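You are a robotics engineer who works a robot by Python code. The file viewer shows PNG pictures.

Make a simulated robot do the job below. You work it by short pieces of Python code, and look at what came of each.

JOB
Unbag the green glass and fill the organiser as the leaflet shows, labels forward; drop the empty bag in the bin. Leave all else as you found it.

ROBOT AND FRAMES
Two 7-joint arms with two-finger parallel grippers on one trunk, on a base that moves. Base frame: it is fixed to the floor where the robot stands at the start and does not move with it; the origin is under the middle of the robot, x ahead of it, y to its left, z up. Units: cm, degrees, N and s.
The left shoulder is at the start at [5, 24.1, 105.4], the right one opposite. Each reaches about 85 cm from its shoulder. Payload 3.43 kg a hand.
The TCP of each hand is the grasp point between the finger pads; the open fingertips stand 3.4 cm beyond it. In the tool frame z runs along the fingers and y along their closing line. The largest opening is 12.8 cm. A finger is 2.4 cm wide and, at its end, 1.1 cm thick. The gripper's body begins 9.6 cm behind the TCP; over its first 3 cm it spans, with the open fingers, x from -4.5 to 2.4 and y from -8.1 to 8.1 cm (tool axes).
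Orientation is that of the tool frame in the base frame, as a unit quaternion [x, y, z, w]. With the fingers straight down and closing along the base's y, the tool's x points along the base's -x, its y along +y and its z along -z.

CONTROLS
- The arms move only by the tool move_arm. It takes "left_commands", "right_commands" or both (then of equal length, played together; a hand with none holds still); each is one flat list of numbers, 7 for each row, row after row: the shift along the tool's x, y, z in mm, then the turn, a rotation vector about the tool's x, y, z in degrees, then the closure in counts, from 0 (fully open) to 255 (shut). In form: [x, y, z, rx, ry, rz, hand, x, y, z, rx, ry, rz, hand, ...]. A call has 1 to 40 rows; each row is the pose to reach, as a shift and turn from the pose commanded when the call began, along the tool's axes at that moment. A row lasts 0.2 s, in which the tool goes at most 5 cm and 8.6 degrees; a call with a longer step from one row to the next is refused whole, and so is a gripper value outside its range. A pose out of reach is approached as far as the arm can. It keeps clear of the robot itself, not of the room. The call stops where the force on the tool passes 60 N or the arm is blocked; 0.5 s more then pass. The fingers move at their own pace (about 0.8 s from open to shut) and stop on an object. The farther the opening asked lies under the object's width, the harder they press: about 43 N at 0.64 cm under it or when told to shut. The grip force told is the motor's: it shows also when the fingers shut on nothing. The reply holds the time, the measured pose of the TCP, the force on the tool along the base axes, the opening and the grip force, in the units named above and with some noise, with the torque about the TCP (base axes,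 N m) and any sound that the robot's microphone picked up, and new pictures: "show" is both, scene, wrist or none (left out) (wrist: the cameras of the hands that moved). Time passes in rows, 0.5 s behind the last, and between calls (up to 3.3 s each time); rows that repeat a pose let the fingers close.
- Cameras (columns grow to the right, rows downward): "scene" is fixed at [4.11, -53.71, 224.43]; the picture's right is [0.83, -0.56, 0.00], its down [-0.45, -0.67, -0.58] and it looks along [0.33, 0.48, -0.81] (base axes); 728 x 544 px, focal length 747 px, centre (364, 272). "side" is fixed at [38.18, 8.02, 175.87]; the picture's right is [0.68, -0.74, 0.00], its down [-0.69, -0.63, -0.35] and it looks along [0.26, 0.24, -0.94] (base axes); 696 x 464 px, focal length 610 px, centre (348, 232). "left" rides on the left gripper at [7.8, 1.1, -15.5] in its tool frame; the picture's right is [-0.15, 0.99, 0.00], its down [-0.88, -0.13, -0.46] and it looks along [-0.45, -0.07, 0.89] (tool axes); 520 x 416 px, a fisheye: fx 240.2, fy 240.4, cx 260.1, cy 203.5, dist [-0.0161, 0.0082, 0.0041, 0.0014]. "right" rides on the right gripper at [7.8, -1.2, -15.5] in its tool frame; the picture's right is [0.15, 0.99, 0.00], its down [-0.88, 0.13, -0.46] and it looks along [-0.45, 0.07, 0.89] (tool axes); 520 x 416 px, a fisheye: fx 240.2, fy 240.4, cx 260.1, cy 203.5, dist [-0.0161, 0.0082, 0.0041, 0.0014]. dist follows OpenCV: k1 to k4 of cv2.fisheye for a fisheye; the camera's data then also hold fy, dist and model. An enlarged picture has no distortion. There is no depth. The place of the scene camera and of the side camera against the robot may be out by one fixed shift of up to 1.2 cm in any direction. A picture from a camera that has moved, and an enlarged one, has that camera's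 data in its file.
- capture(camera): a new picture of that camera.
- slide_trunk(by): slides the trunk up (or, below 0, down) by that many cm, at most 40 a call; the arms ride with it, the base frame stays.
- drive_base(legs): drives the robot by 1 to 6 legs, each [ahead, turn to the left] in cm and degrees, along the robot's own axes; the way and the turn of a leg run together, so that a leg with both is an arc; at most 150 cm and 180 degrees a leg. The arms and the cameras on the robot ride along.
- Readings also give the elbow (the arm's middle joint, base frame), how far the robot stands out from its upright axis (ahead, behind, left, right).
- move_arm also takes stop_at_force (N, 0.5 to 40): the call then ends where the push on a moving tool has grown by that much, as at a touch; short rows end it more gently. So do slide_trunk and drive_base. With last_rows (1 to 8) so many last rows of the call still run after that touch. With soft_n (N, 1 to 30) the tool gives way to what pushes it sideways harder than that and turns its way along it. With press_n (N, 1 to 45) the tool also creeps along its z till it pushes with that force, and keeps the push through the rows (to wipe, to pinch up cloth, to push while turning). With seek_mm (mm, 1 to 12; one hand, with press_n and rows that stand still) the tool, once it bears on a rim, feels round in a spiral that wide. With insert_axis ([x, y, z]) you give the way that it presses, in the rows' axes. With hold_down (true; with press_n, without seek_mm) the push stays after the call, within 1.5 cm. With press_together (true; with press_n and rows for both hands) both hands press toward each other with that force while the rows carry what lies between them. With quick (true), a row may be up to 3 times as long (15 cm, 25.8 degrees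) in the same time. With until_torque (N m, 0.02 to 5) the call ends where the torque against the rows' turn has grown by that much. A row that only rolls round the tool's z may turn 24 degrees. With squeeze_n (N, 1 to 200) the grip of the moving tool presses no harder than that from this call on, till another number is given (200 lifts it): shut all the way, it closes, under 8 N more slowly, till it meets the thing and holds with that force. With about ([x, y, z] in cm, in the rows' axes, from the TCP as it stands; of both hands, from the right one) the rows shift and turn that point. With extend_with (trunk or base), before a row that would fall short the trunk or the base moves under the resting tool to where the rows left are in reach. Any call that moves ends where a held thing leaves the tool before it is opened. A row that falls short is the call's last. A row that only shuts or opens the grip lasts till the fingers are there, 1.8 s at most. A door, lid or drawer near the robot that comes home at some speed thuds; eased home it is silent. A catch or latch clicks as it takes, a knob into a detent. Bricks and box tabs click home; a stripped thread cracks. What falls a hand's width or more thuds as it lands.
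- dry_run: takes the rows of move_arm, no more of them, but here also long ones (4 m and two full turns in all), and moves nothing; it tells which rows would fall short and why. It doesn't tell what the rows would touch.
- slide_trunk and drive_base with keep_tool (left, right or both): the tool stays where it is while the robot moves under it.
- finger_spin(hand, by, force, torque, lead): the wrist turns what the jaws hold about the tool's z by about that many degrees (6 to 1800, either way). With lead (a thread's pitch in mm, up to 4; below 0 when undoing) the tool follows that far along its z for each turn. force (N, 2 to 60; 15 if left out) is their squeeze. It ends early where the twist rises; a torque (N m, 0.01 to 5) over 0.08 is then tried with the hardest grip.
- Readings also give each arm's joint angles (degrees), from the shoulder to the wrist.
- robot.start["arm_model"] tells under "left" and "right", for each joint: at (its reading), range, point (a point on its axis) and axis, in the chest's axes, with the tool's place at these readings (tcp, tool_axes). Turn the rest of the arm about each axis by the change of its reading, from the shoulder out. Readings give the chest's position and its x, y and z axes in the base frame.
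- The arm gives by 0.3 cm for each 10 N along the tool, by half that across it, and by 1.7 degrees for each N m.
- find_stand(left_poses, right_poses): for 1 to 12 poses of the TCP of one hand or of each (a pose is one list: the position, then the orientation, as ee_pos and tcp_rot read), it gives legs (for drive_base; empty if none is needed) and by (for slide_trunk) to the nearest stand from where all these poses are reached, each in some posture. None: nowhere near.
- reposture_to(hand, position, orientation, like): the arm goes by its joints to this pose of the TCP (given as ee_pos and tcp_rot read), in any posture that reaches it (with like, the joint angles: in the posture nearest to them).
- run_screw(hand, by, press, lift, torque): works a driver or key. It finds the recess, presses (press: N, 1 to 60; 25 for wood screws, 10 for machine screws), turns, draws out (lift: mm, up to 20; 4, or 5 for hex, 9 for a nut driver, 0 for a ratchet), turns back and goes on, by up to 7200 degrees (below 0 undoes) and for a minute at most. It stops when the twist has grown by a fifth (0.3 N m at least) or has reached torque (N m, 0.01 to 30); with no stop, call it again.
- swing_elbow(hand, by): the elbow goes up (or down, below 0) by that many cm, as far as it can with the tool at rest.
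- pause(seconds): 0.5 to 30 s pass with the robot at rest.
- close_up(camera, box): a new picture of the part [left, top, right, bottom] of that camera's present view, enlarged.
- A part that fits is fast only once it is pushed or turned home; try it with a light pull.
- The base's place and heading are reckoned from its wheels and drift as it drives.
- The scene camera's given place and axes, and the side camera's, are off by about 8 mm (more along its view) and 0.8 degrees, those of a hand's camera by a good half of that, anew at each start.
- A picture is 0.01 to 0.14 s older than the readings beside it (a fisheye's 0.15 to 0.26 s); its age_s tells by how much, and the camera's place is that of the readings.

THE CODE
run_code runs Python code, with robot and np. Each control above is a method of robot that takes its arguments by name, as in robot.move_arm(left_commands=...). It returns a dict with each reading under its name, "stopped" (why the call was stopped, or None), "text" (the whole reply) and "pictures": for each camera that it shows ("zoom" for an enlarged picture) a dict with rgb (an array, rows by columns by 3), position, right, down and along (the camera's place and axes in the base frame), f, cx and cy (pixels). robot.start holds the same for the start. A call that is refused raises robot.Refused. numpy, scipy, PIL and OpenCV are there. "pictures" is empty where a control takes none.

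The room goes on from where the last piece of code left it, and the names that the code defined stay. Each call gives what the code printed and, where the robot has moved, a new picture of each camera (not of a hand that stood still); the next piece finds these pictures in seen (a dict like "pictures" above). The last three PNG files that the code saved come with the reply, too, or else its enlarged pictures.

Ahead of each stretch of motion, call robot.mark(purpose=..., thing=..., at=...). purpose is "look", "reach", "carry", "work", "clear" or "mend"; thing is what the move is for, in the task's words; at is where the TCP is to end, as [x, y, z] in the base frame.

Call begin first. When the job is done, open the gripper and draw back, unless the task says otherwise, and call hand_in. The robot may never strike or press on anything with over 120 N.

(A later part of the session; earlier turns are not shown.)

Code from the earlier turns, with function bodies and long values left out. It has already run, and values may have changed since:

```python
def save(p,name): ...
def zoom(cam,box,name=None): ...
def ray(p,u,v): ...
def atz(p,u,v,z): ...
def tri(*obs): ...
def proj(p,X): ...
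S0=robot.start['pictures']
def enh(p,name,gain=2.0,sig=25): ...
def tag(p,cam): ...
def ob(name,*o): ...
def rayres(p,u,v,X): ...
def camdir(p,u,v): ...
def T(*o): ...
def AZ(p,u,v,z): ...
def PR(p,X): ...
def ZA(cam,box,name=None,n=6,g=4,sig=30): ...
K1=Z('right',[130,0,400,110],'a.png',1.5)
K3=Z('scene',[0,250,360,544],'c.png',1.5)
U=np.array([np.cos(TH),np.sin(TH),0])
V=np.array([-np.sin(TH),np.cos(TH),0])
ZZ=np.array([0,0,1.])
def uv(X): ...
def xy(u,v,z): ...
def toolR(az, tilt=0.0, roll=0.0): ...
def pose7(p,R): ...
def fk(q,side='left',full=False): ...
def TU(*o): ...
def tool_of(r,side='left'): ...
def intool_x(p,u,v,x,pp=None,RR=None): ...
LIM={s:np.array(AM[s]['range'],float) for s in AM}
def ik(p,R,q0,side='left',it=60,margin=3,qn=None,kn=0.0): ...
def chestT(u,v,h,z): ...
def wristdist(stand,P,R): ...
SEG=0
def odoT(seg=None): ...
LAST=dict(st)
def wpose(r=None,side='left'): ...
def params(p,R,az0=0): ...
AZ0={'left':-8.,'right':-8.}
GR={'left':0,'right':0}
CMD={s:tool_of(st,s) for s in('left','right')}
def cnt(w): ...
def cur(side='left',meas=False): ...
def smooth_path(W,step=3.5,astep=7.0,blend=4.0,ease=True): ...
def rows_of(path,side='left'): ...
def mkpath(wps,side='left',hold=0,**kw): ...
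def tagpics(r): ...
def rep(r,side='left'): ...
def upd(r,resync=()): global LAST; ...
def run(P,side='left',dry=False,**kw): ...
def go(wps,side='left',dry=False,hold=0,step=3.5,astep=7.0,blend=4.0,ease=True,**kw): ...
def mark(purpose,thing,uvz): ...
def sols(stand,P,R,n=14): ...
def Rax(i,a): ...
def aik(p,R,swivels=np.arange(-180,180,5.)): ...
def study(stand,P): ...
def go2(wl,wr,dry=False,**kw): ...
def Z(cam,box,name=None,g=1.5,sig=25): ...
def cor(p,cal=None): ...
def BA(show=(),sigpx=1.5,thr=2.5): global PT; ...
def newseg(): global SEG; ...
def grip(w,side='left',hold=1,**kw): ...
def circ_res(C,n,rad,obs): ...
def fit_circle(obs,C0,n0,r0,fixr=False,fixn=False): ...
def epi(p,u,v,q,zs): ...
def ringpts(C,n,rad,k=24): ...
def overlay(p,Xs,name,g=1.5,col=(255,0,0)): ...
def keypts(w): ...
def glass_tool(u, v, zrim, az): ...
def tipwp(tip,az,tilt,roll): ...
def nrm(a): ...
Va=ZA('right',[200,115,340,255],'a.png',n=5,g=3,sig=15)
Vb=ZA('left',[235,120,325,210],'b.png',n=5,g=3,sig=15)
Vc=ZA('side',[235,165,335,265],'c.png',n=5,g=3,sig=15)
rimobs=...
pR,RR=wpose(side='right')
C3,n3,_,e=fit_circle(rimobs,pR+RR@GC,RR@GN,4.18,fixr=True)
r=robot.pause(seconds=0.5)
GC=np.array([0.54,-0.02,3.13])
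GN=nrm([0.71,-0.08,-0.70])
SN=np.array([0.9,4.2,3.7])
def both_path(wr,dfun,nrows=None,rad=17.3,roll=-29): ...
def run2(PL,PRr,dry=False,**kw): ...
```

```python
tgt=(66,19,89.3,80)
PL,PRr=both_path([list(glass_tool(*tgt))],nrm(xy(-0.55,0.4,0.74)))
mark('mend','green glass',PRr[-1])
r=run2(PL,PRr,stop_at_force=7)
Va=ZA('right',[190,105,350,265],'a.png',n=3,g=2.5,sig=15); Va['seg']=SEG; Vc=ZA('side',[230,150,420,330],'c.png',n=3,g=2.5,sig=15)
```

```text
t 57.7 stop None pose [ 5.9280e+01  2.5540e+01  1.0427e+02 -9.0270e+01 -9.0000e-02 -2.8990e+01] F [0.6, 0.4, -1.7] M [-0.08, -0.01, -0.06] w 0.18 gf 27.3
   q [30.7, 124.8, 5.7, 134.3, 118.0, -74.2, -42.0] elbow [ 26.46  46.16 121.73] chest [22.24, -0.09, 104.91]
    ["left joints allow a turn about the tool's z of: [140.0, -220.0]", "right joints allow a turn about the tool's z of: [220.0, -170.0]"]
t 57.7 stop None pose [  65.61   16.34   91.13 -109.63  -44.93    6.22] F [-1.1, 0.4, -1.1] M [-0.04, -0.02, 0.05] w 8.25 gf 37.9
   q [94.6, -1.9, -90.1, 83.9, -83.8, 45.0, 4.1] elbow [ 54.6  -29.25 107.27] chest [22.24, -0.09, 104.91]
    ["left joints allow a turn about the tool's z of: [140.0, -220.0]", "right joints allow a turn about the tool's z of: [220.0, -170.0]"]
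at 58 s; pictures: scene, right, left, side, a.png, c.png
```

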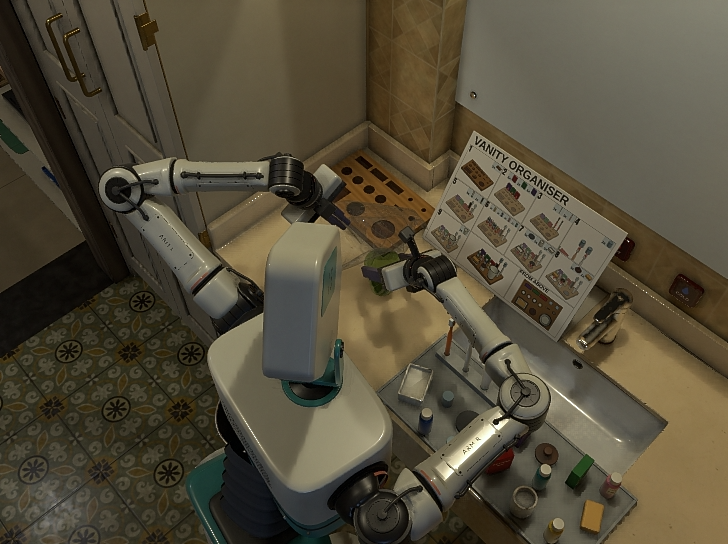

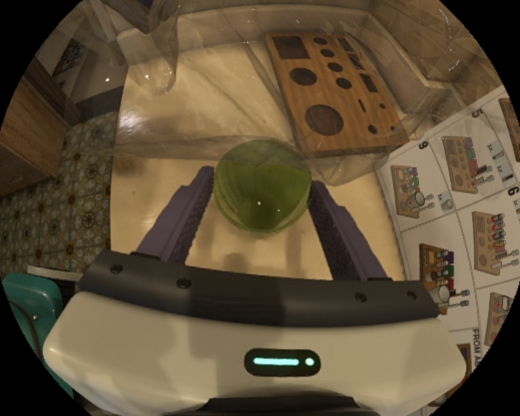

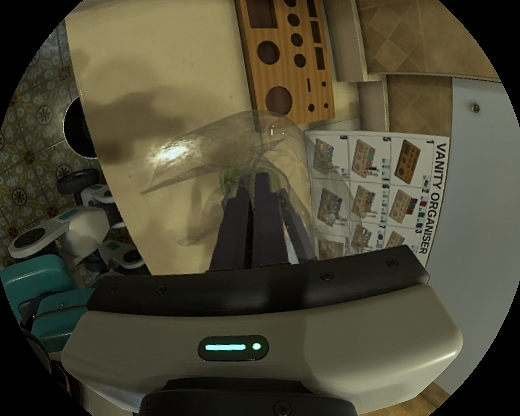

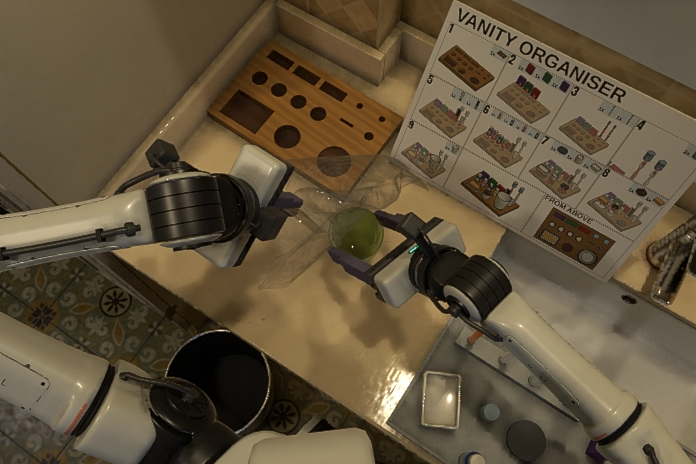

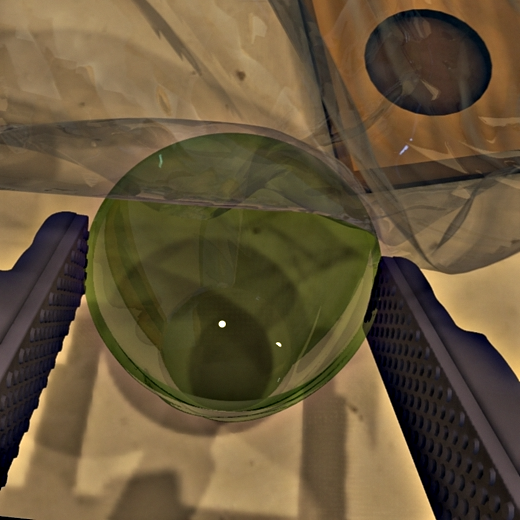

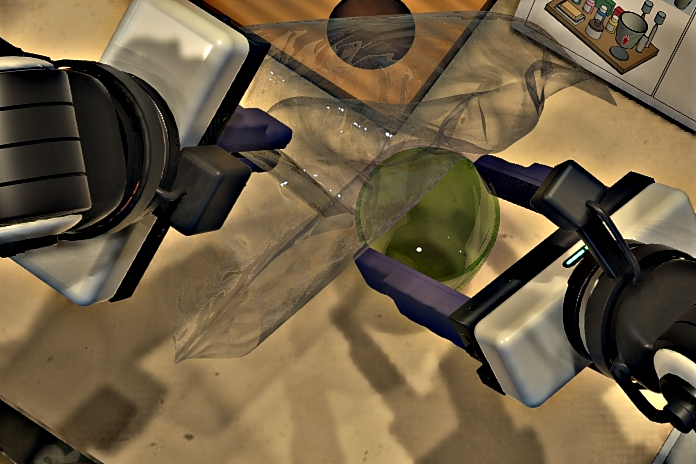

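```python
cl=cur('left'); cr=cur('right')
dz=np.linspace(0,-2.4,9)[1:]
PL=np.array([list(cl+[0,0,d,0,0,0])+[255] for d in dz]); PRr=np.array([list(cr+[0,0,d,0,0,0])+[255] for d in dz])
r=run2(PL,PRr,stop_at_force=3)
pR,RR=wpose(side='right'); print('rim',uv(pR+RR@GC),uv(RR@GN))
```

```text
t 60.0 stop stopped in row 6 (right hand): the force on the tool changed by as much as was asked; the commanded pose now lies on the row's line, as far along as the tool got pose [ 5.9430e+01  2.5620e+01  1.0307e+02 -9.0270e+01 -9.0000e-02 -2.8990e+01] F [0.4, -0.8, -1.0] M [-0.05, 0.01, 0.01] w 0.18 gf 26.6
   q [31.3, 124.7, 3.2, 136.1, 116.4, -72.4, -41.2] elbow [ 26.53  46.24 121.39] chest [22.23, -0.09, 104.89]
    ["left joints allow a turn about the tool's z of: [140.0, -220.0]", "right joints allow a turn about the tool's z of: [220.0, -170.0]", "stopped in row 6 (right hand): the force on the tool changed by as much as was asked; the commanded pose now lies on the row's line, as far along as the tool got"]
t 60.0 stop stopped in row 6 (right hand): the force on the tool changed by as much as was asked; the commanded pose now lies on the row's line, as far along as the tool got pose [  65.69   16.31   89.97 -109.68  -45.      6.34] F [-0.4, 1.4, 0.4] M [0.01, -0.03, 0.05] w 8.25 gf 37.1
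   q [94.0, -1.8, -91.7, 84.3, -84.4, 43.3, 4.4] elbow [ 54.44 -29.15 107.27] chest [22.23, -0.09, 104.89]
    ["left joints allow a turn about the tool's z of: [140.0, -220.0]", "right joints allow a turn about the tool's z of: [220.0, -170.0]", "stopped in row 6 (right hand): the force on the tool changed by as much as was asked; the commanded pose now lies on the row's line, as far along as the tool got"]
rim [66.21 18.86 88.16] [-0.  0.  1.]
at 60 s; pictures: scene, right, left, side
```

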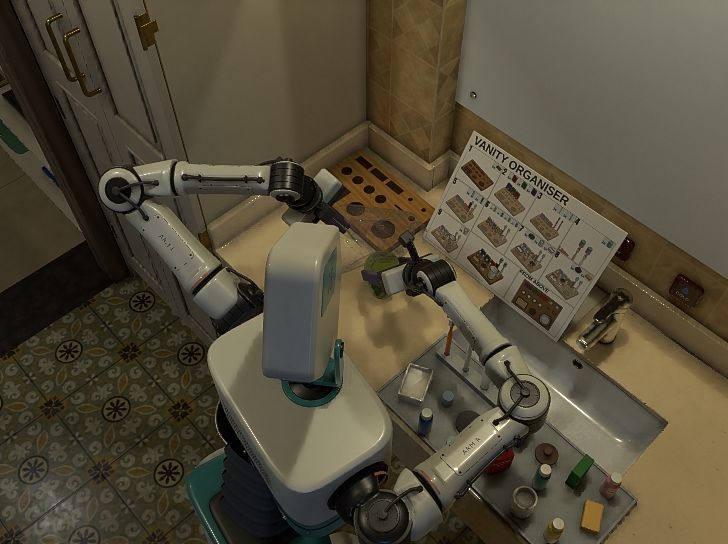

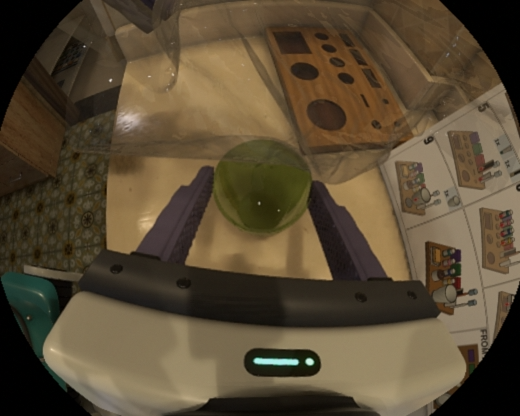

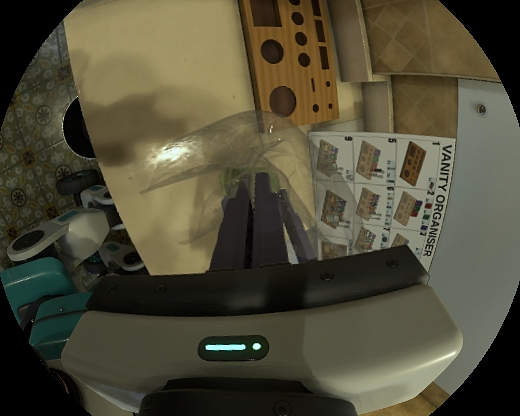

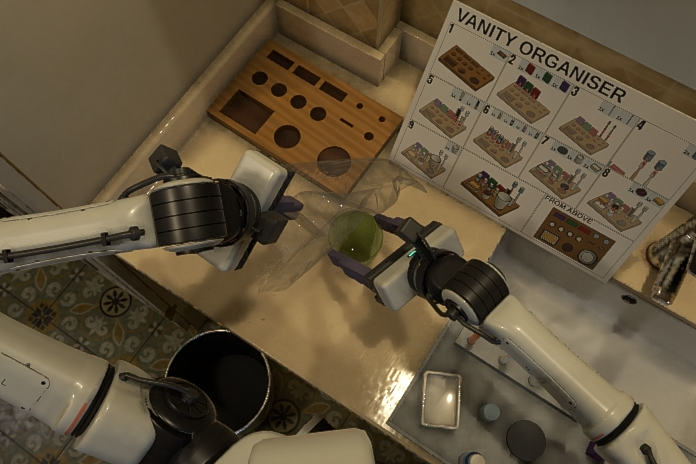

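```python
cl=cur('left'); tg=list(cl+[-5.5,2,7.5,0,0,0])
mark('work','bag',tg)
r=go([tg],step=0.5,ease=False,stop_at_force=5); rep(r,'right')
Va=ZA('right',[220,115,360,255],'a.png',n=3,g=2.5,sig=15); Va['seg']=SEG; Vc=ZA('side',[305,175,415,275],'c.png',n=3,g=2.5,sig=15)
```

```text
resync; dev 8.13 cm 0.0 deg
t 61.7 stop stopped in row 5 (left hand): the force on the tool changed by as much as was asked; the commanded pose now lies on the row's line, as far along as the tool got pose [ 5.8600e+01  2.5900e+01  1.0414e+02 -9.0270e+01 -9.0000e-02 -2.8990e+01] F [0.9, -1.4, -2.6] M [-0.05, -0.03, -0.07] w 0.18 gf 26.7
   q [33.7, 123.8, 3.9, 135.5, 117.8, -75.4, -41.9] elbow [ 25.71  46.37 120.4 ] chest [22.16, -0.16, 105.17]
    ["left joints allow a turn about the tool's z of: [140.0, -220.0]", "stopped in row 5 (left hand): the force on the tool changed by as much as was asked; the commanded pose now lies on the row's line, as far along as the tool got"]
t 61.7 stop stopped in row 5 (left hand): the force on the tool changed by as much as was asked; the commanded pose now lies on the row's line, as far along as the tool got pose [  65.48   16.45   89.93 -109.03  -45.29    6.19] F [-1.2, 0.5, -0.6] M [0.0, -0.06, 0.07] w 8.25 gf 37.5
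   q [93.7, -1.9, -91.5, 84.3, -84.4, 43.0, 3.6] elbow [ 54.32 -29.28 107.12] chest [22.16, -0.16, 105.17]
    ["left joints allow a turn about the tool's z of: [140.0, -220.0]", "stopped in row 5 (left hand): the force on the tool changed by as much as was asked; the commanded pose now lies on the row's line, as far along as the tool got"]
at 63 s; pictures: scene, left, side, a.png, c.png
```

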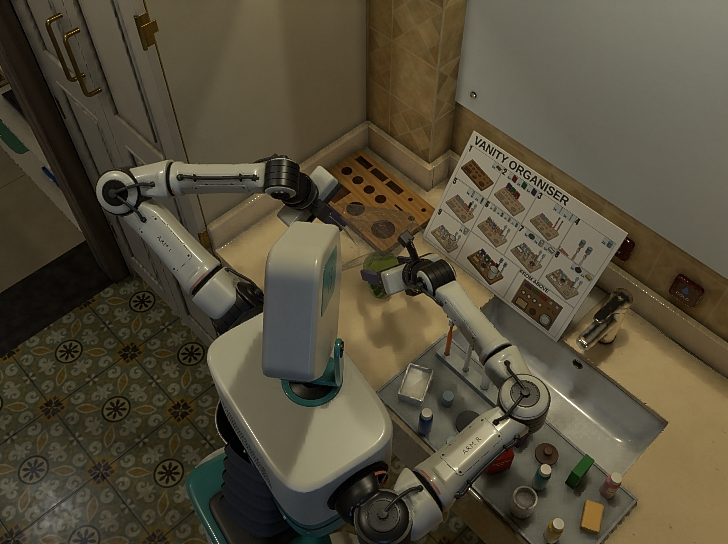

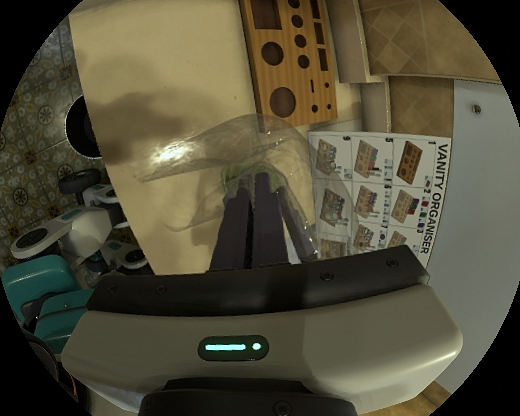

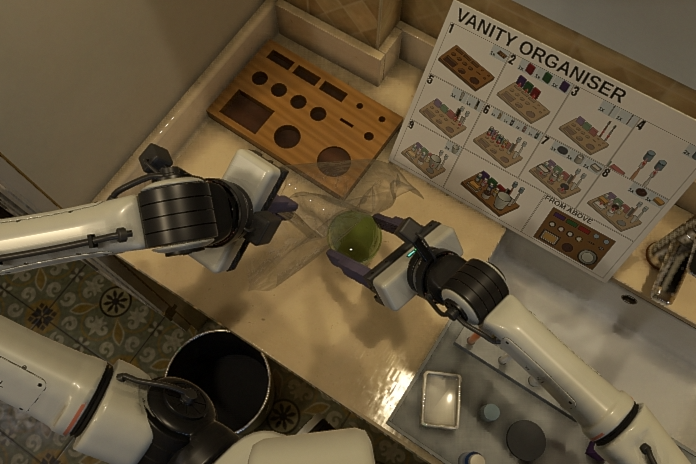

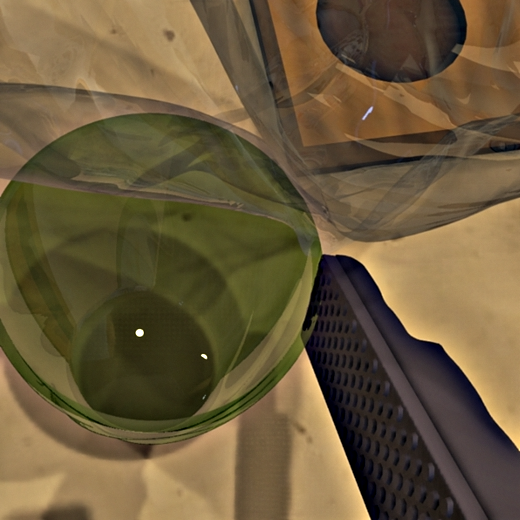

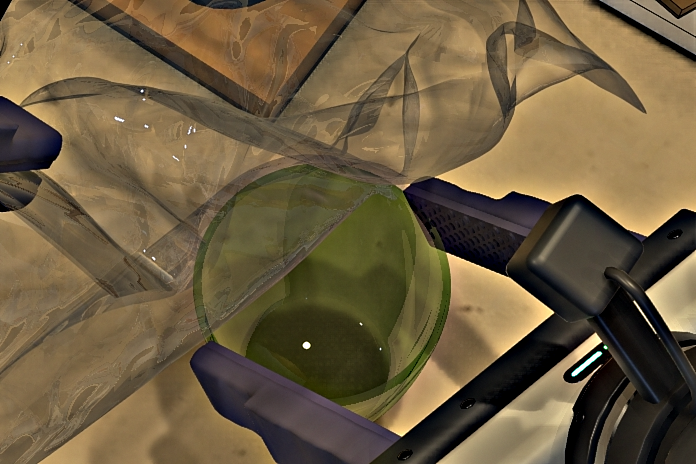

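```python
CMD['right']=tool_of(LAST,'right')
cl=cur('left'); mark('mend','bag',cl+[0.8,-0.4,-1.1,0,0,0])
r=go([list(cl+[0.8,-0.4,-1.1,0,0,0])],step=0.8,hold=2)
r=grip(9.5,'right',hold=1); rep(r)
Va=ZA('right',[200,115,360,275],'a.png',n=2,g=2.5,sig=15); Va['seg']=SEG; Vc=ZA('side',[305,175,415,275],'c.png',n=2,g=2.5,sig=15)
```

```text
t 64.0 stop None pose [ 59.35  25.51 103.2  -90.13  -0.31 -28.91] F [-0.7, 0.4, 0.8] M [-0.01, 0.01, 0.01] w 0.18 gf 27.1
   q [30.9, 123.8, 4.1, 136.3, 115.8, -73.2, -40.4] elbow [ 27.12  46.08 121.03] chest [22.17, -0.17, 105.17]
    ["left joints allow a turn about the tool's z of: [140.0, -220.0]"]
t 64.7 stop None pose [  65.49   16.48   89.97 -109.12  -45.27    6.4 ] F [-0.1, -0.1, 0.4] M [-0.02, 0.02, 0.02] w 9.44 gf 0.1
   q [93.8, -2.0, -91.5, 84.1, -84.3, 43.1, 3.8] elbow [ 54.32 -29.28 107.12] chest [22.15, -0.18, 105.17]
    ["right joints allow a turn about the tool's z of: [220.0, -170.0]"]
t 64.7 stop None pose [ 59.34  25.5  103.21 -90.09  -0.13 -28.91] F [-0.7, 0.6, -0.2] M [-0.01, -0.01, 0.02] w 0.18 gf 27.1
   q [30.9, 123.7, 4.1, 136.2, 115.8, -73.2, -40.4] elbow [ 27.12  46.08 121.03] chest [22.15, -0.18, 105.17]
    ["right joints allow a turn about the tool's z of: [220.0, -170.0]"]
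at 66 s; pictures: scene, right, left, side, a.png, c.png
```

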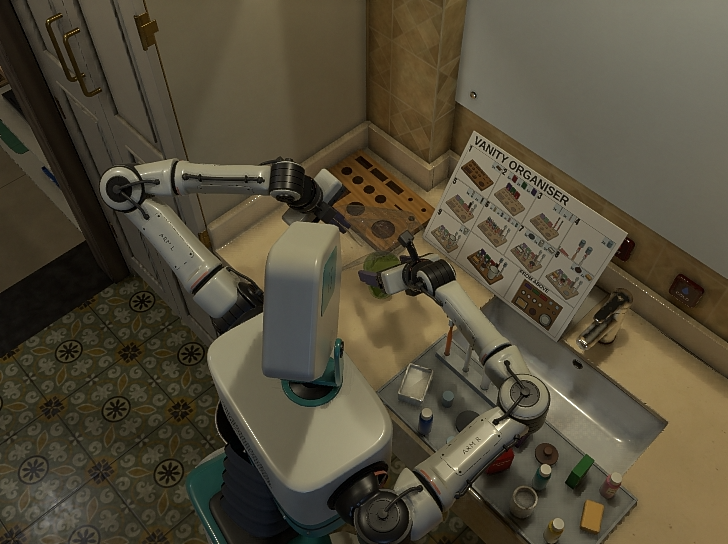

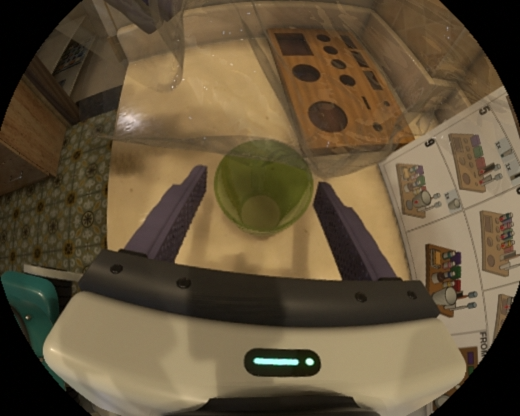

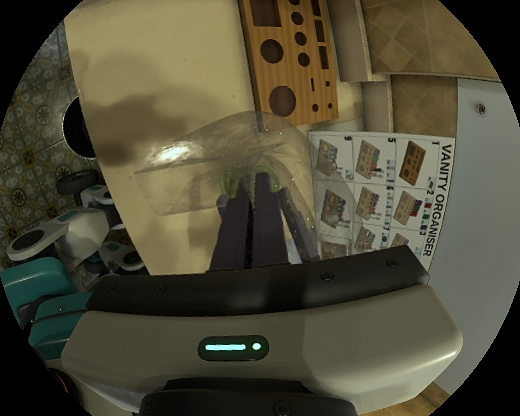

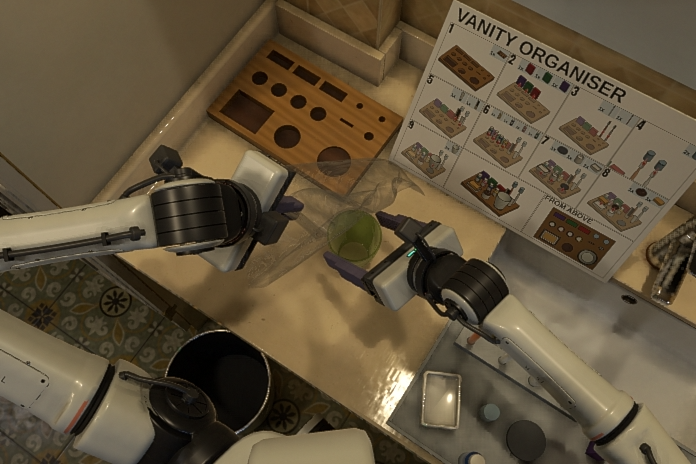

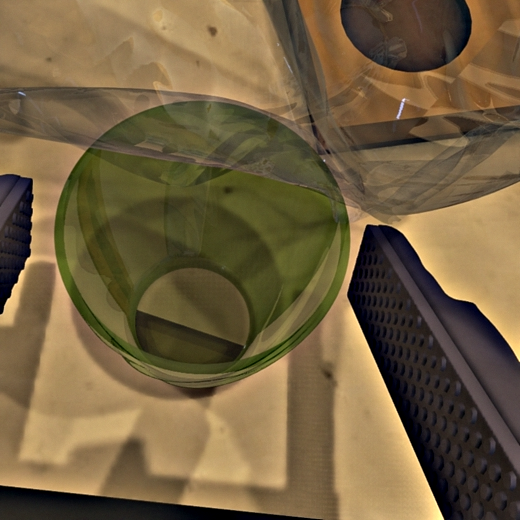

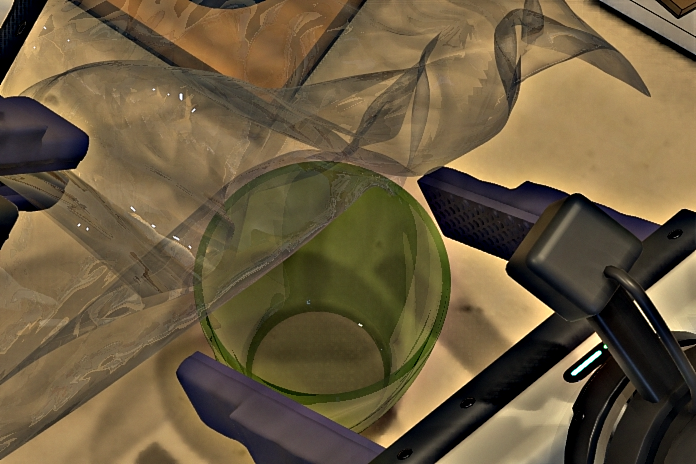

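```python
rimobs=[(Va,[(55,240),(75,165),(140,112),(200,99),(290,130),(350,230),(330,310),(270,360),(200,374),(100,335)]),(Vc,[(194,275),(215,210),(270,168),(320,161),(420,205),(451,285),(430,355),(380,393),(330,403)])]
Cg,ng,rg,e=fit_circle(rimobs,xy(66.2,18.9,88),ZZ,4.18,fixn=True); print(uv(Cg),rg,e)
Rn=toolR(-107,-39,0); Pn=Cg-2.8*ZZ-Rn@np.array([1.2,0,1.6]); wn=list(uv(Pn))+[-107,-39,0]; print(wn,cur('right'))
mark('mend','green glass',wn)
r=go([wn],'right',step=1.0)
r=grip(0,'right',squeeze_n=40)
cl=cur('left'); tg=list(cl+[-3.5,1.5,9,0,0,0])
mark('work','bag',tg)
r=go([tg],step=0.5,ease=False,stop_at_force=8); rep(r,'right')
Va=ZA('right',[180,70,380,270],'a.png',n=2,g=2.5,sig=15); Va['seg']=SEG; Vc=ZA('side',[305,175,415,275],'c.png',n=2,g=2.5,sig=15)
```

```text
[66.14 19.07 87.98] 4.24488875280705 6.003865108408222
[np.float64(65.58), np.float64(17.21), np.float64(85.67), -107, -39, 0] [  65.4770805    16.4500575    89.93354951 -109.02970589  -45.28913986
    6.19277505]
t 67.5 stop None pose [  65.61   17.19   85.75 -107.14  -39.08    0.31] F [-0.5, -0.4, -0.6] M [0.01, -0.05, -0.04] w 9.44 gf 0.2
   q [95.0, -7.5, -97.1, 81.2, -89.8, 44.4, 9.7] elbow [ 54.37 -26.16 107.46] chest [22.16, -0.18, 105.17]
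    ["right joints allow a turn about the tool's z of: [160.0, -180.0]"]
t 68.6 stop None pose [  65.58   17.2    85.75 -107.11  -39.01    0.21] F [0.2, 0.0, 0.0] M [0.04, -0.05, 0.03] w 7.95 gf 43.1
   q [95.1, -7.5, -97.2, 81.3, -90.0, 44.3, 9.9] elbow [ 54.21 -26.54 107.79] chest [22.16, -0.18, 105.17]
    ["right joints allow a turn about the tool's z of: [160.0, -180.0]"]
t 73.2 stop None pose [ 55.84  27.07 112.16 -90.09  -0.13 -28.91] F [-0.8, 0.3, 0.3] M [0.0, 0.03, 0.01] w 0.18 gf 26.7
   q [37.4, 127.7, 11.7, 124.5, 129.1, -87.1, -49.3] elbow [ 23.71  45.44 121.57] chest [22.16, -0.17, 105.16]
    ["left joints allow a turn about the tool's z of: [130.0, -230.0]"]
t 73.2 stop None pose [  65.59   17.21   85.75 -107.11  -39.01    0.21] F [-0.4, 0.2, -0.3] M [0.0, -0.03, 0.02] w 7.95 gf 42.4
   q [95.1, -7.5, -97.2, 81.3, -90.0, 44.3, 9.9] elbow [ 54.21 -26.54 107.79] chest [22.16, -0.17, 105.16]
    ["left joints allow a turn about the tool's z of: [130.0, -230.0]"]
at 74 s; pictures: scene, right, left, side, a.png, c.png
```

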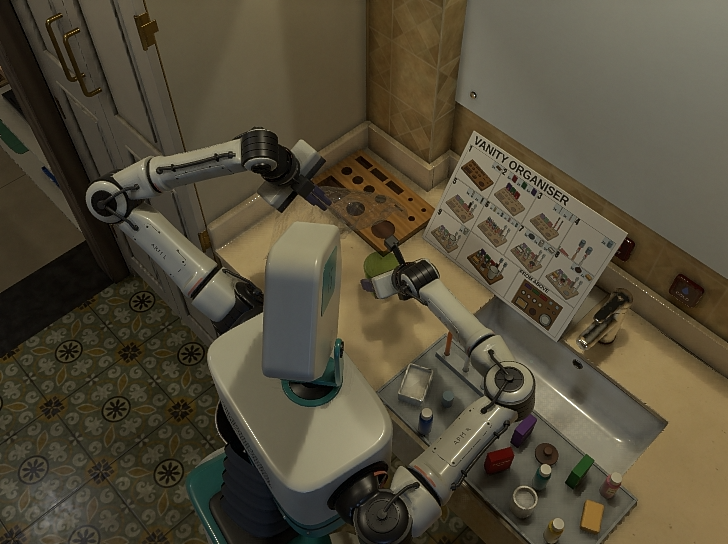

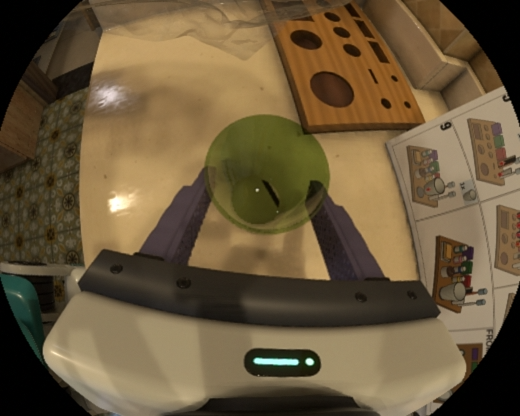

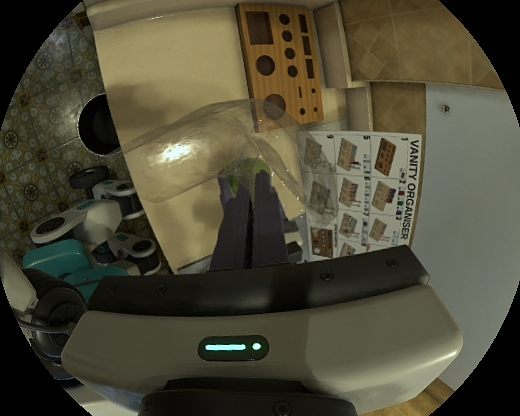

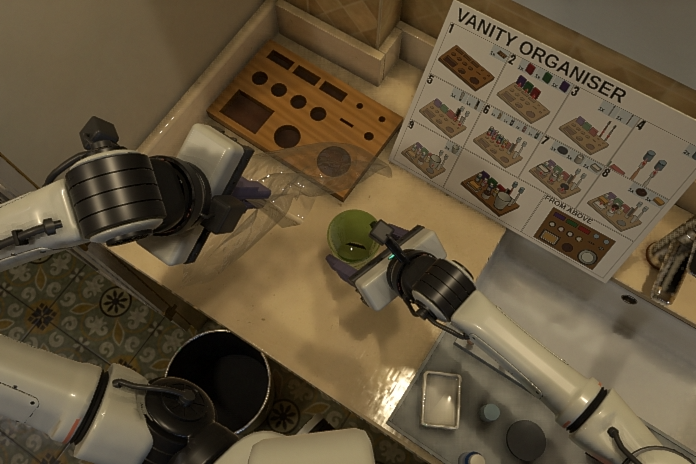

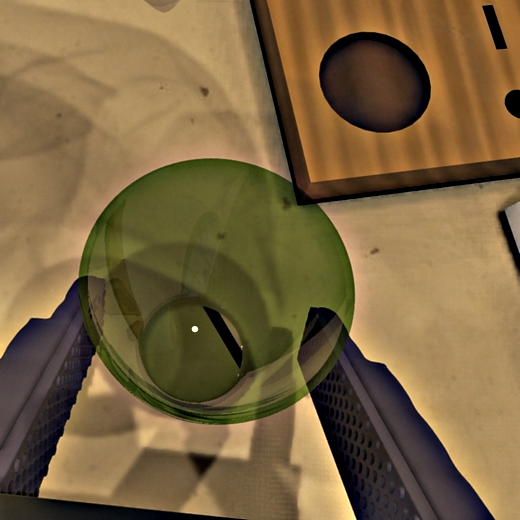

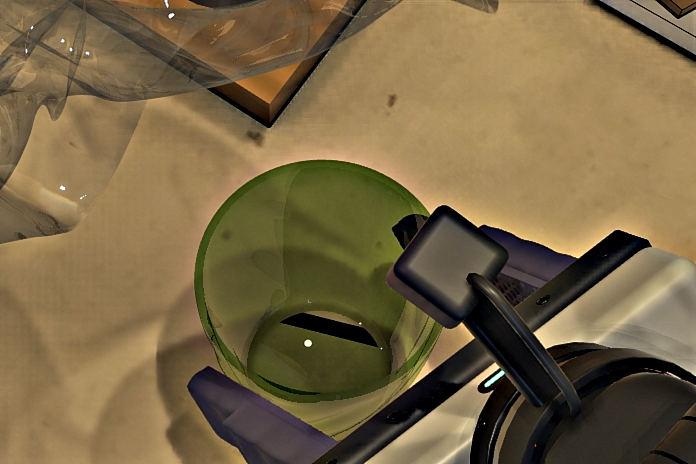

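```python
Va_=Z('right',[255,0,435,140]); R6=Va_
cr=cur('right'); Rn=toolR(*cr[3:6]); up1=uv(xy(*cr[:3])-9*Rn[:,2]+3*ZZ)
wr=[list(up1)+list(cr[3:6])+[cnt(10.5)],(54,-6,106,-85,-22,0),(46,-30,104,-60,-5,0),(42,-41,101,-55,0,0)]
mark('clear','green glass',wr[-1])
r=go(wr,'right',dry=True)
if 'every row is in reach' in r['text']:
    r=grip(10.5,'right'); r=go(wr,'right')
Ba=ZA('side',[170,110,420,310],'a.png',n=2,g=3,sig=20); Bb=ZA('scene',[260,150,440,300],'b.png',n=2,g=3,sig=20); Bc=ZA('left',[100,60,370,280],'c.png',n=2,g=3,sig=20); Bc['seg']=SEG
```

```text
23 rows
every row is in reach
t 78.3 stop None pose [  65.6    17.21   85.76 -107.11  -39.01    0.21] F [0.1, -0.2, -1.3] M [0.01, 0.02, 0.02] w 10.53 gf 0.0
   q [95.1, -7.5, -97.2, 81.3, -90.0, 44.3, 9.9] elbow [ 54.21 -26.54 107.79] chest [22.16, -0.17, 105.16]
    ["right joints allow a turn about the tool's z of: [160.0, -180.0]"]
t 83.5 stop None pose [ 4.1890e+01 -4.0730e+01  1.0108e+02 -5.5180e+01  1.1000e-01 -5.0000e-02] F [-0.1, 0.5, 0.8] M [0.02, -0.03, -0.01] w 10.53 gf 0.1
   q [165.7, 81.5, -123.6, 128.7, -54.4, 115.2, -80.6] elbow [ 21.84 -58.2  110.7 ] chest [22.3, -0.16, 105.03]
    ["right joints allow a turn about the tool's z of: [250.0, -90.0]"]
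at 85 s; pictures: scene, right, side, a.png, b.png, c.png
```

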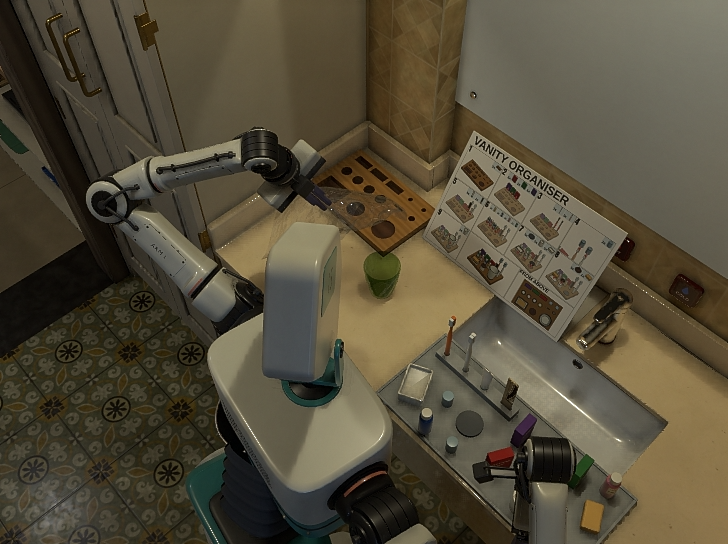

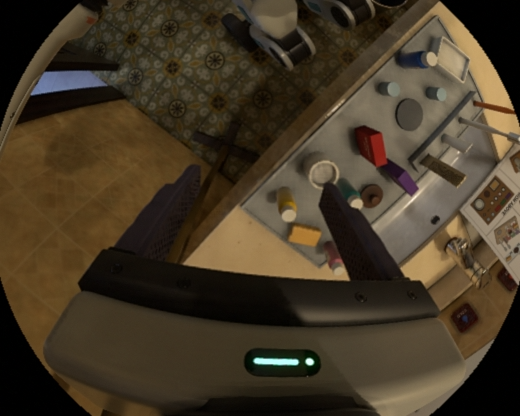

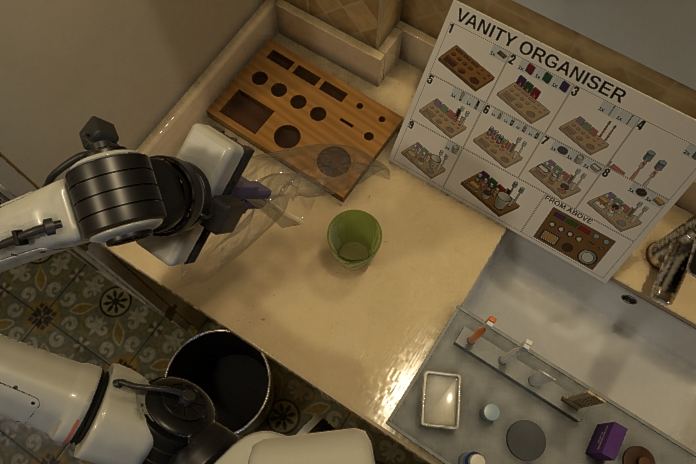

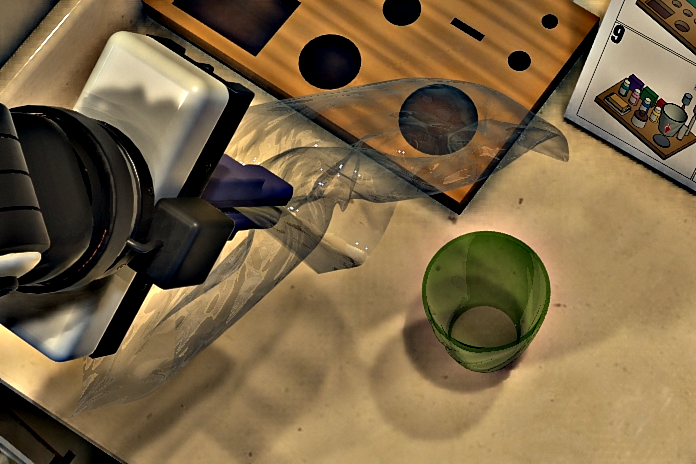

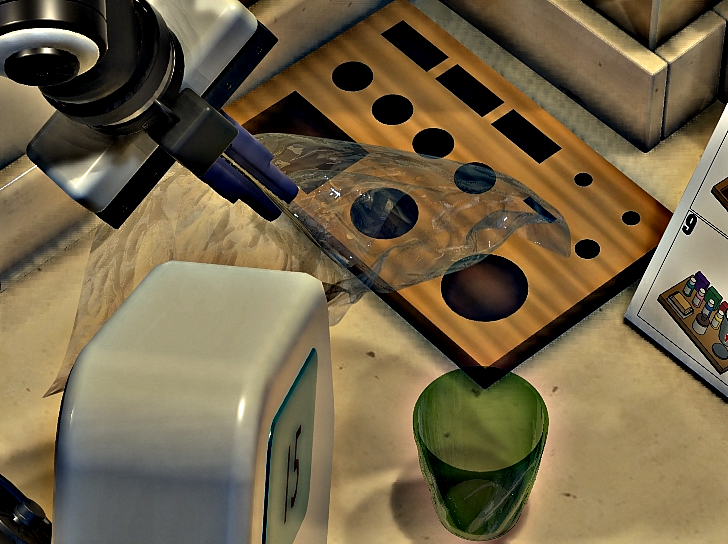

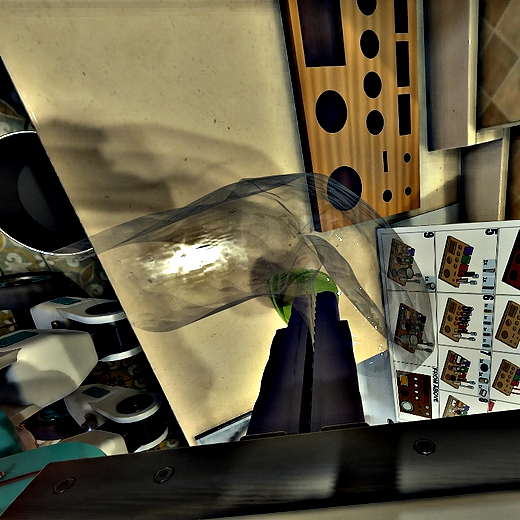

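```python
pLl,RLl=wpose(); BAG={}
for nm,o in dict(front=[(Ba,76,413),(Bb,43,397)],back=[(Ba,568,160),(Bb,570,255)],cusp=[(Ba,343,211),(Bc,303,232)],tr=[(Ba,318,272),(Bb,335,325)]).items():
    X,e=T(*o); BAG[nm]=RLl.T@(X-pLl); print(nm,uv(X),e,'tool',BAG[nm].round(1),PR(Bc,X).round())
epi(Bc,138,328,Ba,[86,90,94,98])
Cb,nb,rb,e=fit_circle([(S0['side'],[(164,388),(272,380),(217,329),(217,438),(180,346),(256,420),(180,423),(255,343)]),(tag(K1,'right'),[(347,380),(395,315),(442,355),(385,418)]),(K3,[(470,229),(563,295),(480,378),(420,255)])],np.array([30.7,41.5,24.5]),ZZ,9.3,fixn=True); print(uv(Cb),rb,e)
```

```text
front [43.68 32.63 96.61] [0.17, 0.17] tool [  5.5 -18.2   7.8] [ 47. 249.]
back [ 71.1   17.02 101.64] [0.0, 0.0] tool [-10.1   8.3  16.6] [413. 339.]
cusp [64.28 28.8  92.55] [0.36, 0.36] tool [ 1.7 -2.1 21.3] [300. 233.]
tr [59.21 25.75 96.77] [0.77, 0.77] tool [-1.4 -4.5 15.1] [277. 283.]
  z 86 [46.04 21.99 86.  ] [269. 520.]
  z 90 [46.36 23.28 90.  ] [247. 491.]
  z 94 [46.68 24.57 94.  ] [223. 460.]
  z 98 [47.   25.86 98.  ] [198. 426.]
[36.03 36.65 26.28] 12.749360287888223 2.0199995644601154
at 85 s; pictures: none, as the robot has not moved
```

```python
wl=[(42,41,110,-40,0,-12),(30,48,98,20,0,0),(30,47,72,30,0,0),(33,41,52,30,0,0)]
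r=go(wl,dry=True,step=4)
r=go(wl+[(33,39.6,30,30,0,0)],dry=True,step=4.5)
```

```text
31 rows
left hand would fall short: row 14, 15, 16, 17, 18, 19, 20, 21, 22, 23, 24, 25, 26, 27, 28, 29, 30, 31 (row 14: joint 2, 6 at its end (1 is at the shoulder); short by 0.9 cm and 3.0 degrees; another posture of the arm reaches the last pose; with extend_with the robot looks for a place from which the rows are in reach)
34 rows
left hand would fall short: row 14, 15, 16, 17, 18, 19, 20, 21, 22, 23, 24, 25, 26, 27, 28, 29, 30, 31, 32, 33, 34 (row 14: joint 2, 6 at its end (1 is at the shoulder); short by 1.5 cm and 5.0 degrees; another posture of the arm reaches the last pose; with extend_with the robot looks for a place from which the rows are in reach)
at 89 s; pictures: scene, side
```

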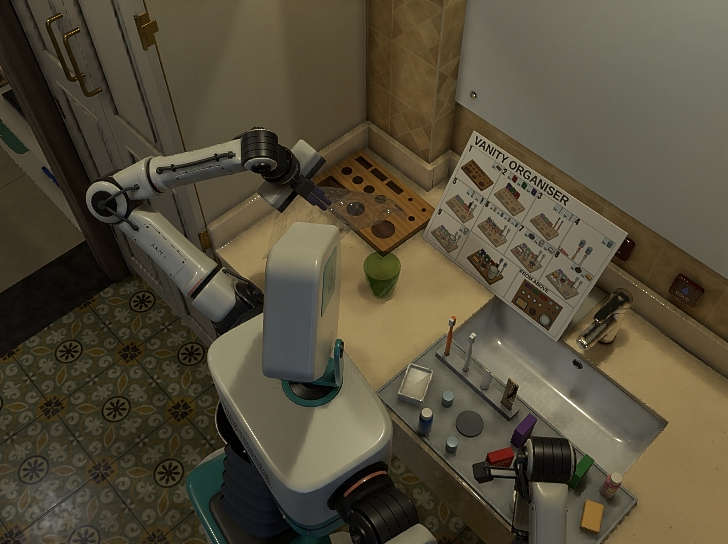

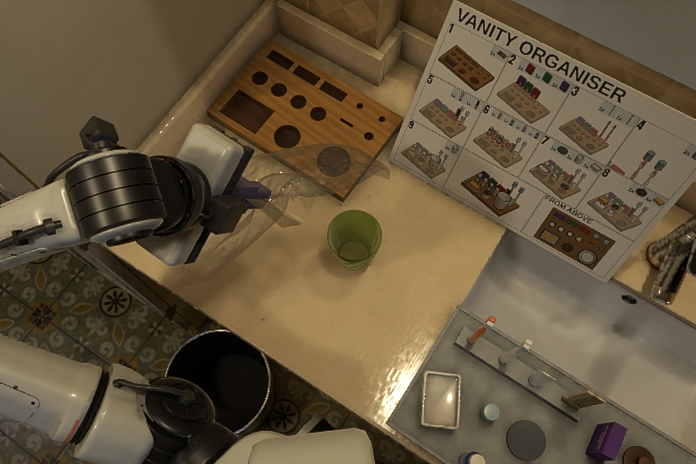

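```python
def dr(wl,side='left',**kw):
    P=mkpath(wl,side,**kw); rows,_=rows_of(P[:40],side); t=robot.dry_run(**{side+'_commands':rows})['text']; print(len(P),t[:210]); return 'every row is in reach' in t
for wl in [
 [(46,42,106,-55,0,-15),(31,55,98,0,0,0),(30,53,76,30,0,0),(33,41,50,30,0,0)],
 [(46,42,105,-55,0,-25),(33,54,97,0,15,-10),(30,53,76,30,10,0),(33,41,50,30,0,0)],
 [(46,44,104,-55,0,-15),(34,52,92,0,10,0),(32,50,74,30,0,0),(33,41,50,30,0,0)],
 [(46,44,104,-70,-15,-20),(33,56,96,-20,0,-20),(30,54,76,30,15,-10),(33,41,50,30,0,0)],
 ]: dr(wl,step=4)
```

```text
29 left hand would fall short: row 15, 16, 17, 18, 19, 20, 21, 22, 23, 24, 25, 26, 27, 28, 29 (row 15: joint 2, 6 at its end (1 is at the shoulder); short by 2.5 cm and 6.0 degrees; another posture of the arm reac
28 left hand would fall short: row 14, 15, 16, 17, 18, 19, 20, 21, 22, 23, 24, 25, 26, 27, 28 (row 14: joint 2, 6 at its end (1 is at the shoulder); short by 2.4 cm and 7.0 degrees; another posture of the arm reac
27 left hand would fall short: row 14, 15, 16, 17, 18, 19, 20, 21, 22, 23, 24, 25, 26, 27 (row 14: joint 2, 6 at its end (1 is at the shoulder); short by 0.4 cm and 1.0 degrees; another posture of the arm reaches 
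30 left hand would fall short: row 14, 15, 16, 17, 18, 19, 20, 21, 22, 23, 24, 25, 26, 27, 28, 29, 30 (row 14: joint 2, 6 at its end (1 is at the shoulder); short by 2.0 cm and 6.0 degrees; another posture of the
at 92 s; pictures: scene, side
```

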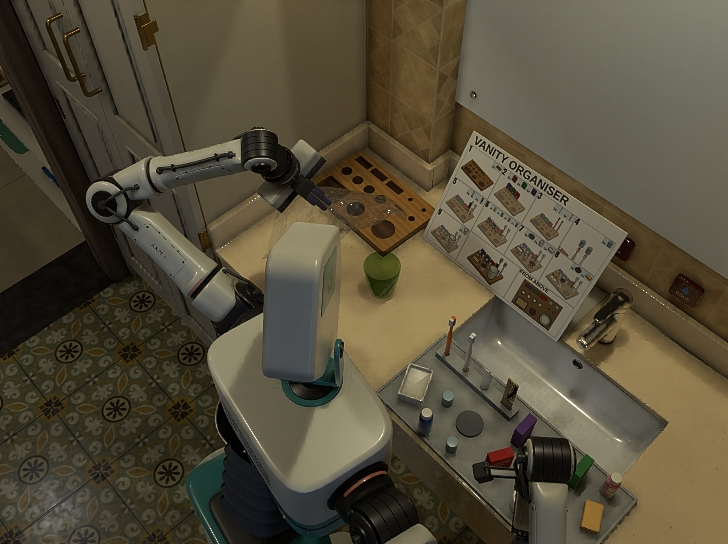

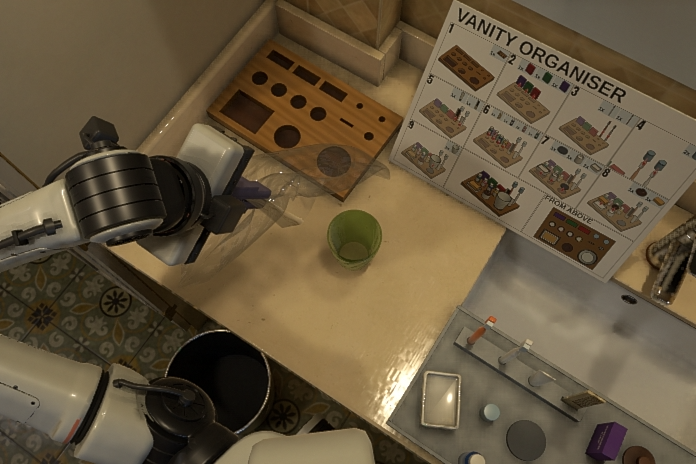

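```python
def chest_now(r=None):
    r=LAST if r is None else r
    c=np.array(r['chest position'],float); Rc=np.array(r['chest axes'],float).T; U_,_,Vt=np.linalg.svd(Rc); Ro,to=odoT(); return Ro@c+to,Ro@U_@Vt
def q2w(q,az0=0):
    c,Rc=chest_now(); t,R,pts,_=fk(q,'left',True); return params(c+Rc@t,Rc@R,az0),uv(c+Rc@pts[3]),uv(c+Rc@pts[5])
def postures(w):
    c,Rc=chest_now(); return aik(Rc.T@(xy(*w[:3])-c),Rc.T@toolR(*w[3:6]),np.arange(-180,180,15.))
q0=np.array(LAST['left_joint angles']); print(q0,q2w(q0,-90)[0].round(1))
for s,q,e in postures((33,41,52,30,0,0)):
    if q[5]<0 and abs(q[2])<100: print(s,q.round(),(q-q0).round())
```

```text
[ 37.2 127.8  11.9 124.3 129.3 -87.2 -49.4] [ 5.580e+01  2.700e+01  1.122e+02 -9.010e+01 -1.000e-01 -2.880e+01]
0.0 [  0. -20.  90. 115.  -0. -95. -52.] [ -37. -148.   79.  -10. -129.   -7.   -3.]
15.0 [-13. -19.  78. 115.   9. -94. -40.] [ -50. -147.   66.  -10. -121.   -6.   10.]
30.0 [-25. -15.  66. 115.  17. -91. -27.] [ -62. -143.   54.  -10. -112.   -3.   22.]
45.0 [-36.  -9.  55. 115.  25. -86. -15.] [ -74. -137.   43.  -10. -105.    1.   34.]
60.0 [-46.  -1.  46. 115.  31. -80.  -4.] [ -83. -129.   34.  -10.  -98.    7.   46.]
75.0 [-54.   8.  38. 115.  36. -73.   7.] [ -91. -119.   26.  -10.  -93.   14.   57.]
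90.0 [-61.  19.  31. 115.  40. -65.  18.] [ -99. -109.   19.  -10.  -89.   22.   67.]
at 92 s; pictures: none, as the robot has not moved
```

```python
HK=np.array([[0,0,3.4],[2.4,7,-9.6],[2.4,-7,-9.6],[-5.5,0,-13],[-2.4,7,-9.6],[-2.4,-7,-9.6],[10.5,1,-16],[0,0,-23.6]])
BG=np.array(list(BAG.values()))
def boxd(P,lo,hi): 
    d=np.maximum(np.maximum(np.array(lo)-P,P-np.array(hi)),0); ins=np.minimum(P-np.array(lo),np.array(hi)-P).min(-1)
    return np.where(ins>0,-ins,np.linalg.norm(d,axis=-1))
cC,cR=chest_now(); UVm=np.array([U,V,ZZ])
def clear(q):
    t,R,pts,_=fk(q,'left',True)
    H=t+HK@R.T; A=np.array([pts[3],(pts[3]+pts[5])/2,pts[5]]); B=t+BG@R.T
    w=lambda P:(cC+P@cR.T)@UVm.T
    def env(P): return np.minimum(boxd(P,[44.7,-90,65],[120,60,79]),boxd(P,[43.5,57,0],[120,200,250]))
    def body(P): return np.minimum(boxd(P,[-28,-18,-105],[21,18,-25]),boxd(P,[-14,-16,-25],[14,16,50]))
    return min(env(w(H)).min(),env(w(A)).min()-5,body(H).min(),body(A).min()-5),env(w(B)).min(),w(H)[:,2].min(),-R[2,2]
def pathcost(qs,n=9):
    cost=0;cm=99;bm=99
    for a,b in zip(qs[:-1],qs[1:]):
        cost+=np.linalg.norm((b-a)*[1,1,.8,.8,.4,.4,.3])
        for f in np.linspace(0,1,n)[1:]:
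            c,bc,zm,dn=clear(a+(b-a)*f); cm=min(cm,c); bm=min(bm,bc); cost+=30*max(0,5-c)+4*max(0,1-bc)+25*max(0,0.8-dn)
    return cost,cm,bm
from scipy.optimize import minimize
best=None
for s,qf,e in postures((33,41,48,30,0,0)):
    if qf[5]<0 and abs(qf[2])<100 and s>=60:
        res=minimize(lambda x:pathcost([q0,np.clip(x,LIM['left'][:,0]+5,LIM['left'][:,1]-5),qf])[0],np.array([-10,105,-50,80,140,-60,0.]),method='Powell',options=dict(maxfev=900,xtol=0.5,ftol=1e-3))
        pc=pathcost([q0,res.x,qf],15); print(s,qf.round(),res.x.round(),np.round(pathcost([q0,res.x,qf]),1))
        if best is None or res.fun<best[0]: best=(res.fun,res.x,qf)
_,qv,qf=best
for a,b in((q0,qv),(qv,qf)):
    for f in np.linspace(0,1,5): w,e,wr_=q2w(a+(b-a)*f,-30); print(w.round(),e.round(),np.round(clear(a+(b-a)*f),1))
```

```text
60.0 [-43.  -1.  43. 107.  29. -74.  -5.] [  0. 116.  53. 259. 138. -26. -58.] [1699.8   -6.8   -5.2]
75.0 [-51.   9.  35. 107.  34. -68.   6.] [-15. 112.  87. 125. 126. -69.  53.] [1025.5   -3.4   -5.6]
90.0 [-57.  19.  27. 107.  38. -61.  17.] [ -61.   99.  -52.  111.  167. -255.   13.] [1609.5   -6.6  -18.1]
105.0 [-62.  30.  20. 107.  40. -53.  28.] [-54. 119. -73. 146. 144. -79. -51.] [671.8   3.2  -4.1]
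165.0 [-63.  76. -18. 107.  20. -24.  97.] [ -8. 111. -94. 135. 123. -72.  50.] [353.7   4.7  -5. ]
[ 56.  27. 112. -90.  -0. -29.] [ 24.  45. 122.] [ 12.5  13.5 109.2   0.9]
[ 54.  31.  95. -55.   2.   4.] [ 28.  47. 121.] [12.6 -5.  91.7  1. ]
[ 42.  32.  82. -25. -26.  24.] [ 32.  48. 119.] [ 5.   4.1 79.6  0.8]
[ 24.  31.  80.  16. -65.   6.] [ 34.  48. 117.] [ 5.6 23.3 78.3  0.4]
[  8.  28.  88. 126. -53. -98.] [ 35.  49. 114.] [ 6.2 34.8 81.6 -0.1]
[  8.  28.  88. 126. -53. -98.] [ 35.  49. 114.] [ 6.2 34.8 81.6 -0.1]
[  9.  36.  75.  75. -52. -61.] [ 37.  50. 109.] [ 4.7 38.9 71.8  0.3]
[ 16.  39.  61.  43. -37. -31.] [ 36.  51. 105.] [ 5.2 34.2 58.7  0.7]
[ 25.  39.  52.  32. -18. -12.] [ 33.  51. 101.] [ 6.3 21.1 48.6  0.9]
[33. 41. 48. 30.  0.  0.] [ 28.  50. 100.] [ 6.7  7.  44.6  1. ]
at 92 s; pictures: none, as the robot has not moved
```

```python
def sh(wl,d): 
    o=uv(np.array([d,0,0.])); return [tuple([w[0]+o[0],w[1]+o[1]]+list(w[2:])) for w in wl]
for d in (14,18,22):
    for wl in [[(35,36,98,-20,0,-10),(32,39,76,30,0,0),(33,39.6,30,30,0,0)],
               [(35,33,96,-40,0,-20),(32,36,72,20,10,0),(33,39.6,30,30,0,0)]]:
        print(d,end=' '); dr(sh(wl,d),step=4.5)
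```

```text
14 30 every row is in reach
14 28 left hand would fall short: row 7, 8, 9, 10, 11, 12, 13, 14, 15, 16, 17, 18, 19, 20, 21, 22, 23, 24, 25, 26, 27, 28 (row 7: joint 4 at its end (1 is at the shoulder); short by 2.5 cm and 7.0 degrees; another po
18 30 every row is in reach
18 28 left hand would fall short: row 9, 10, 11, 12, 13, 14, 15, 16, 17, 18, 19, 20, 21, 22, 23, 24, 25 (row 9: joint 4 at its end (1 is at the shoulder); short by 2.7 cm and 7.0 degrees; another posture of the arm r
22 30 every row is in reach
22 28 every row is in reach
at 96 s; pictures: scene, side
```

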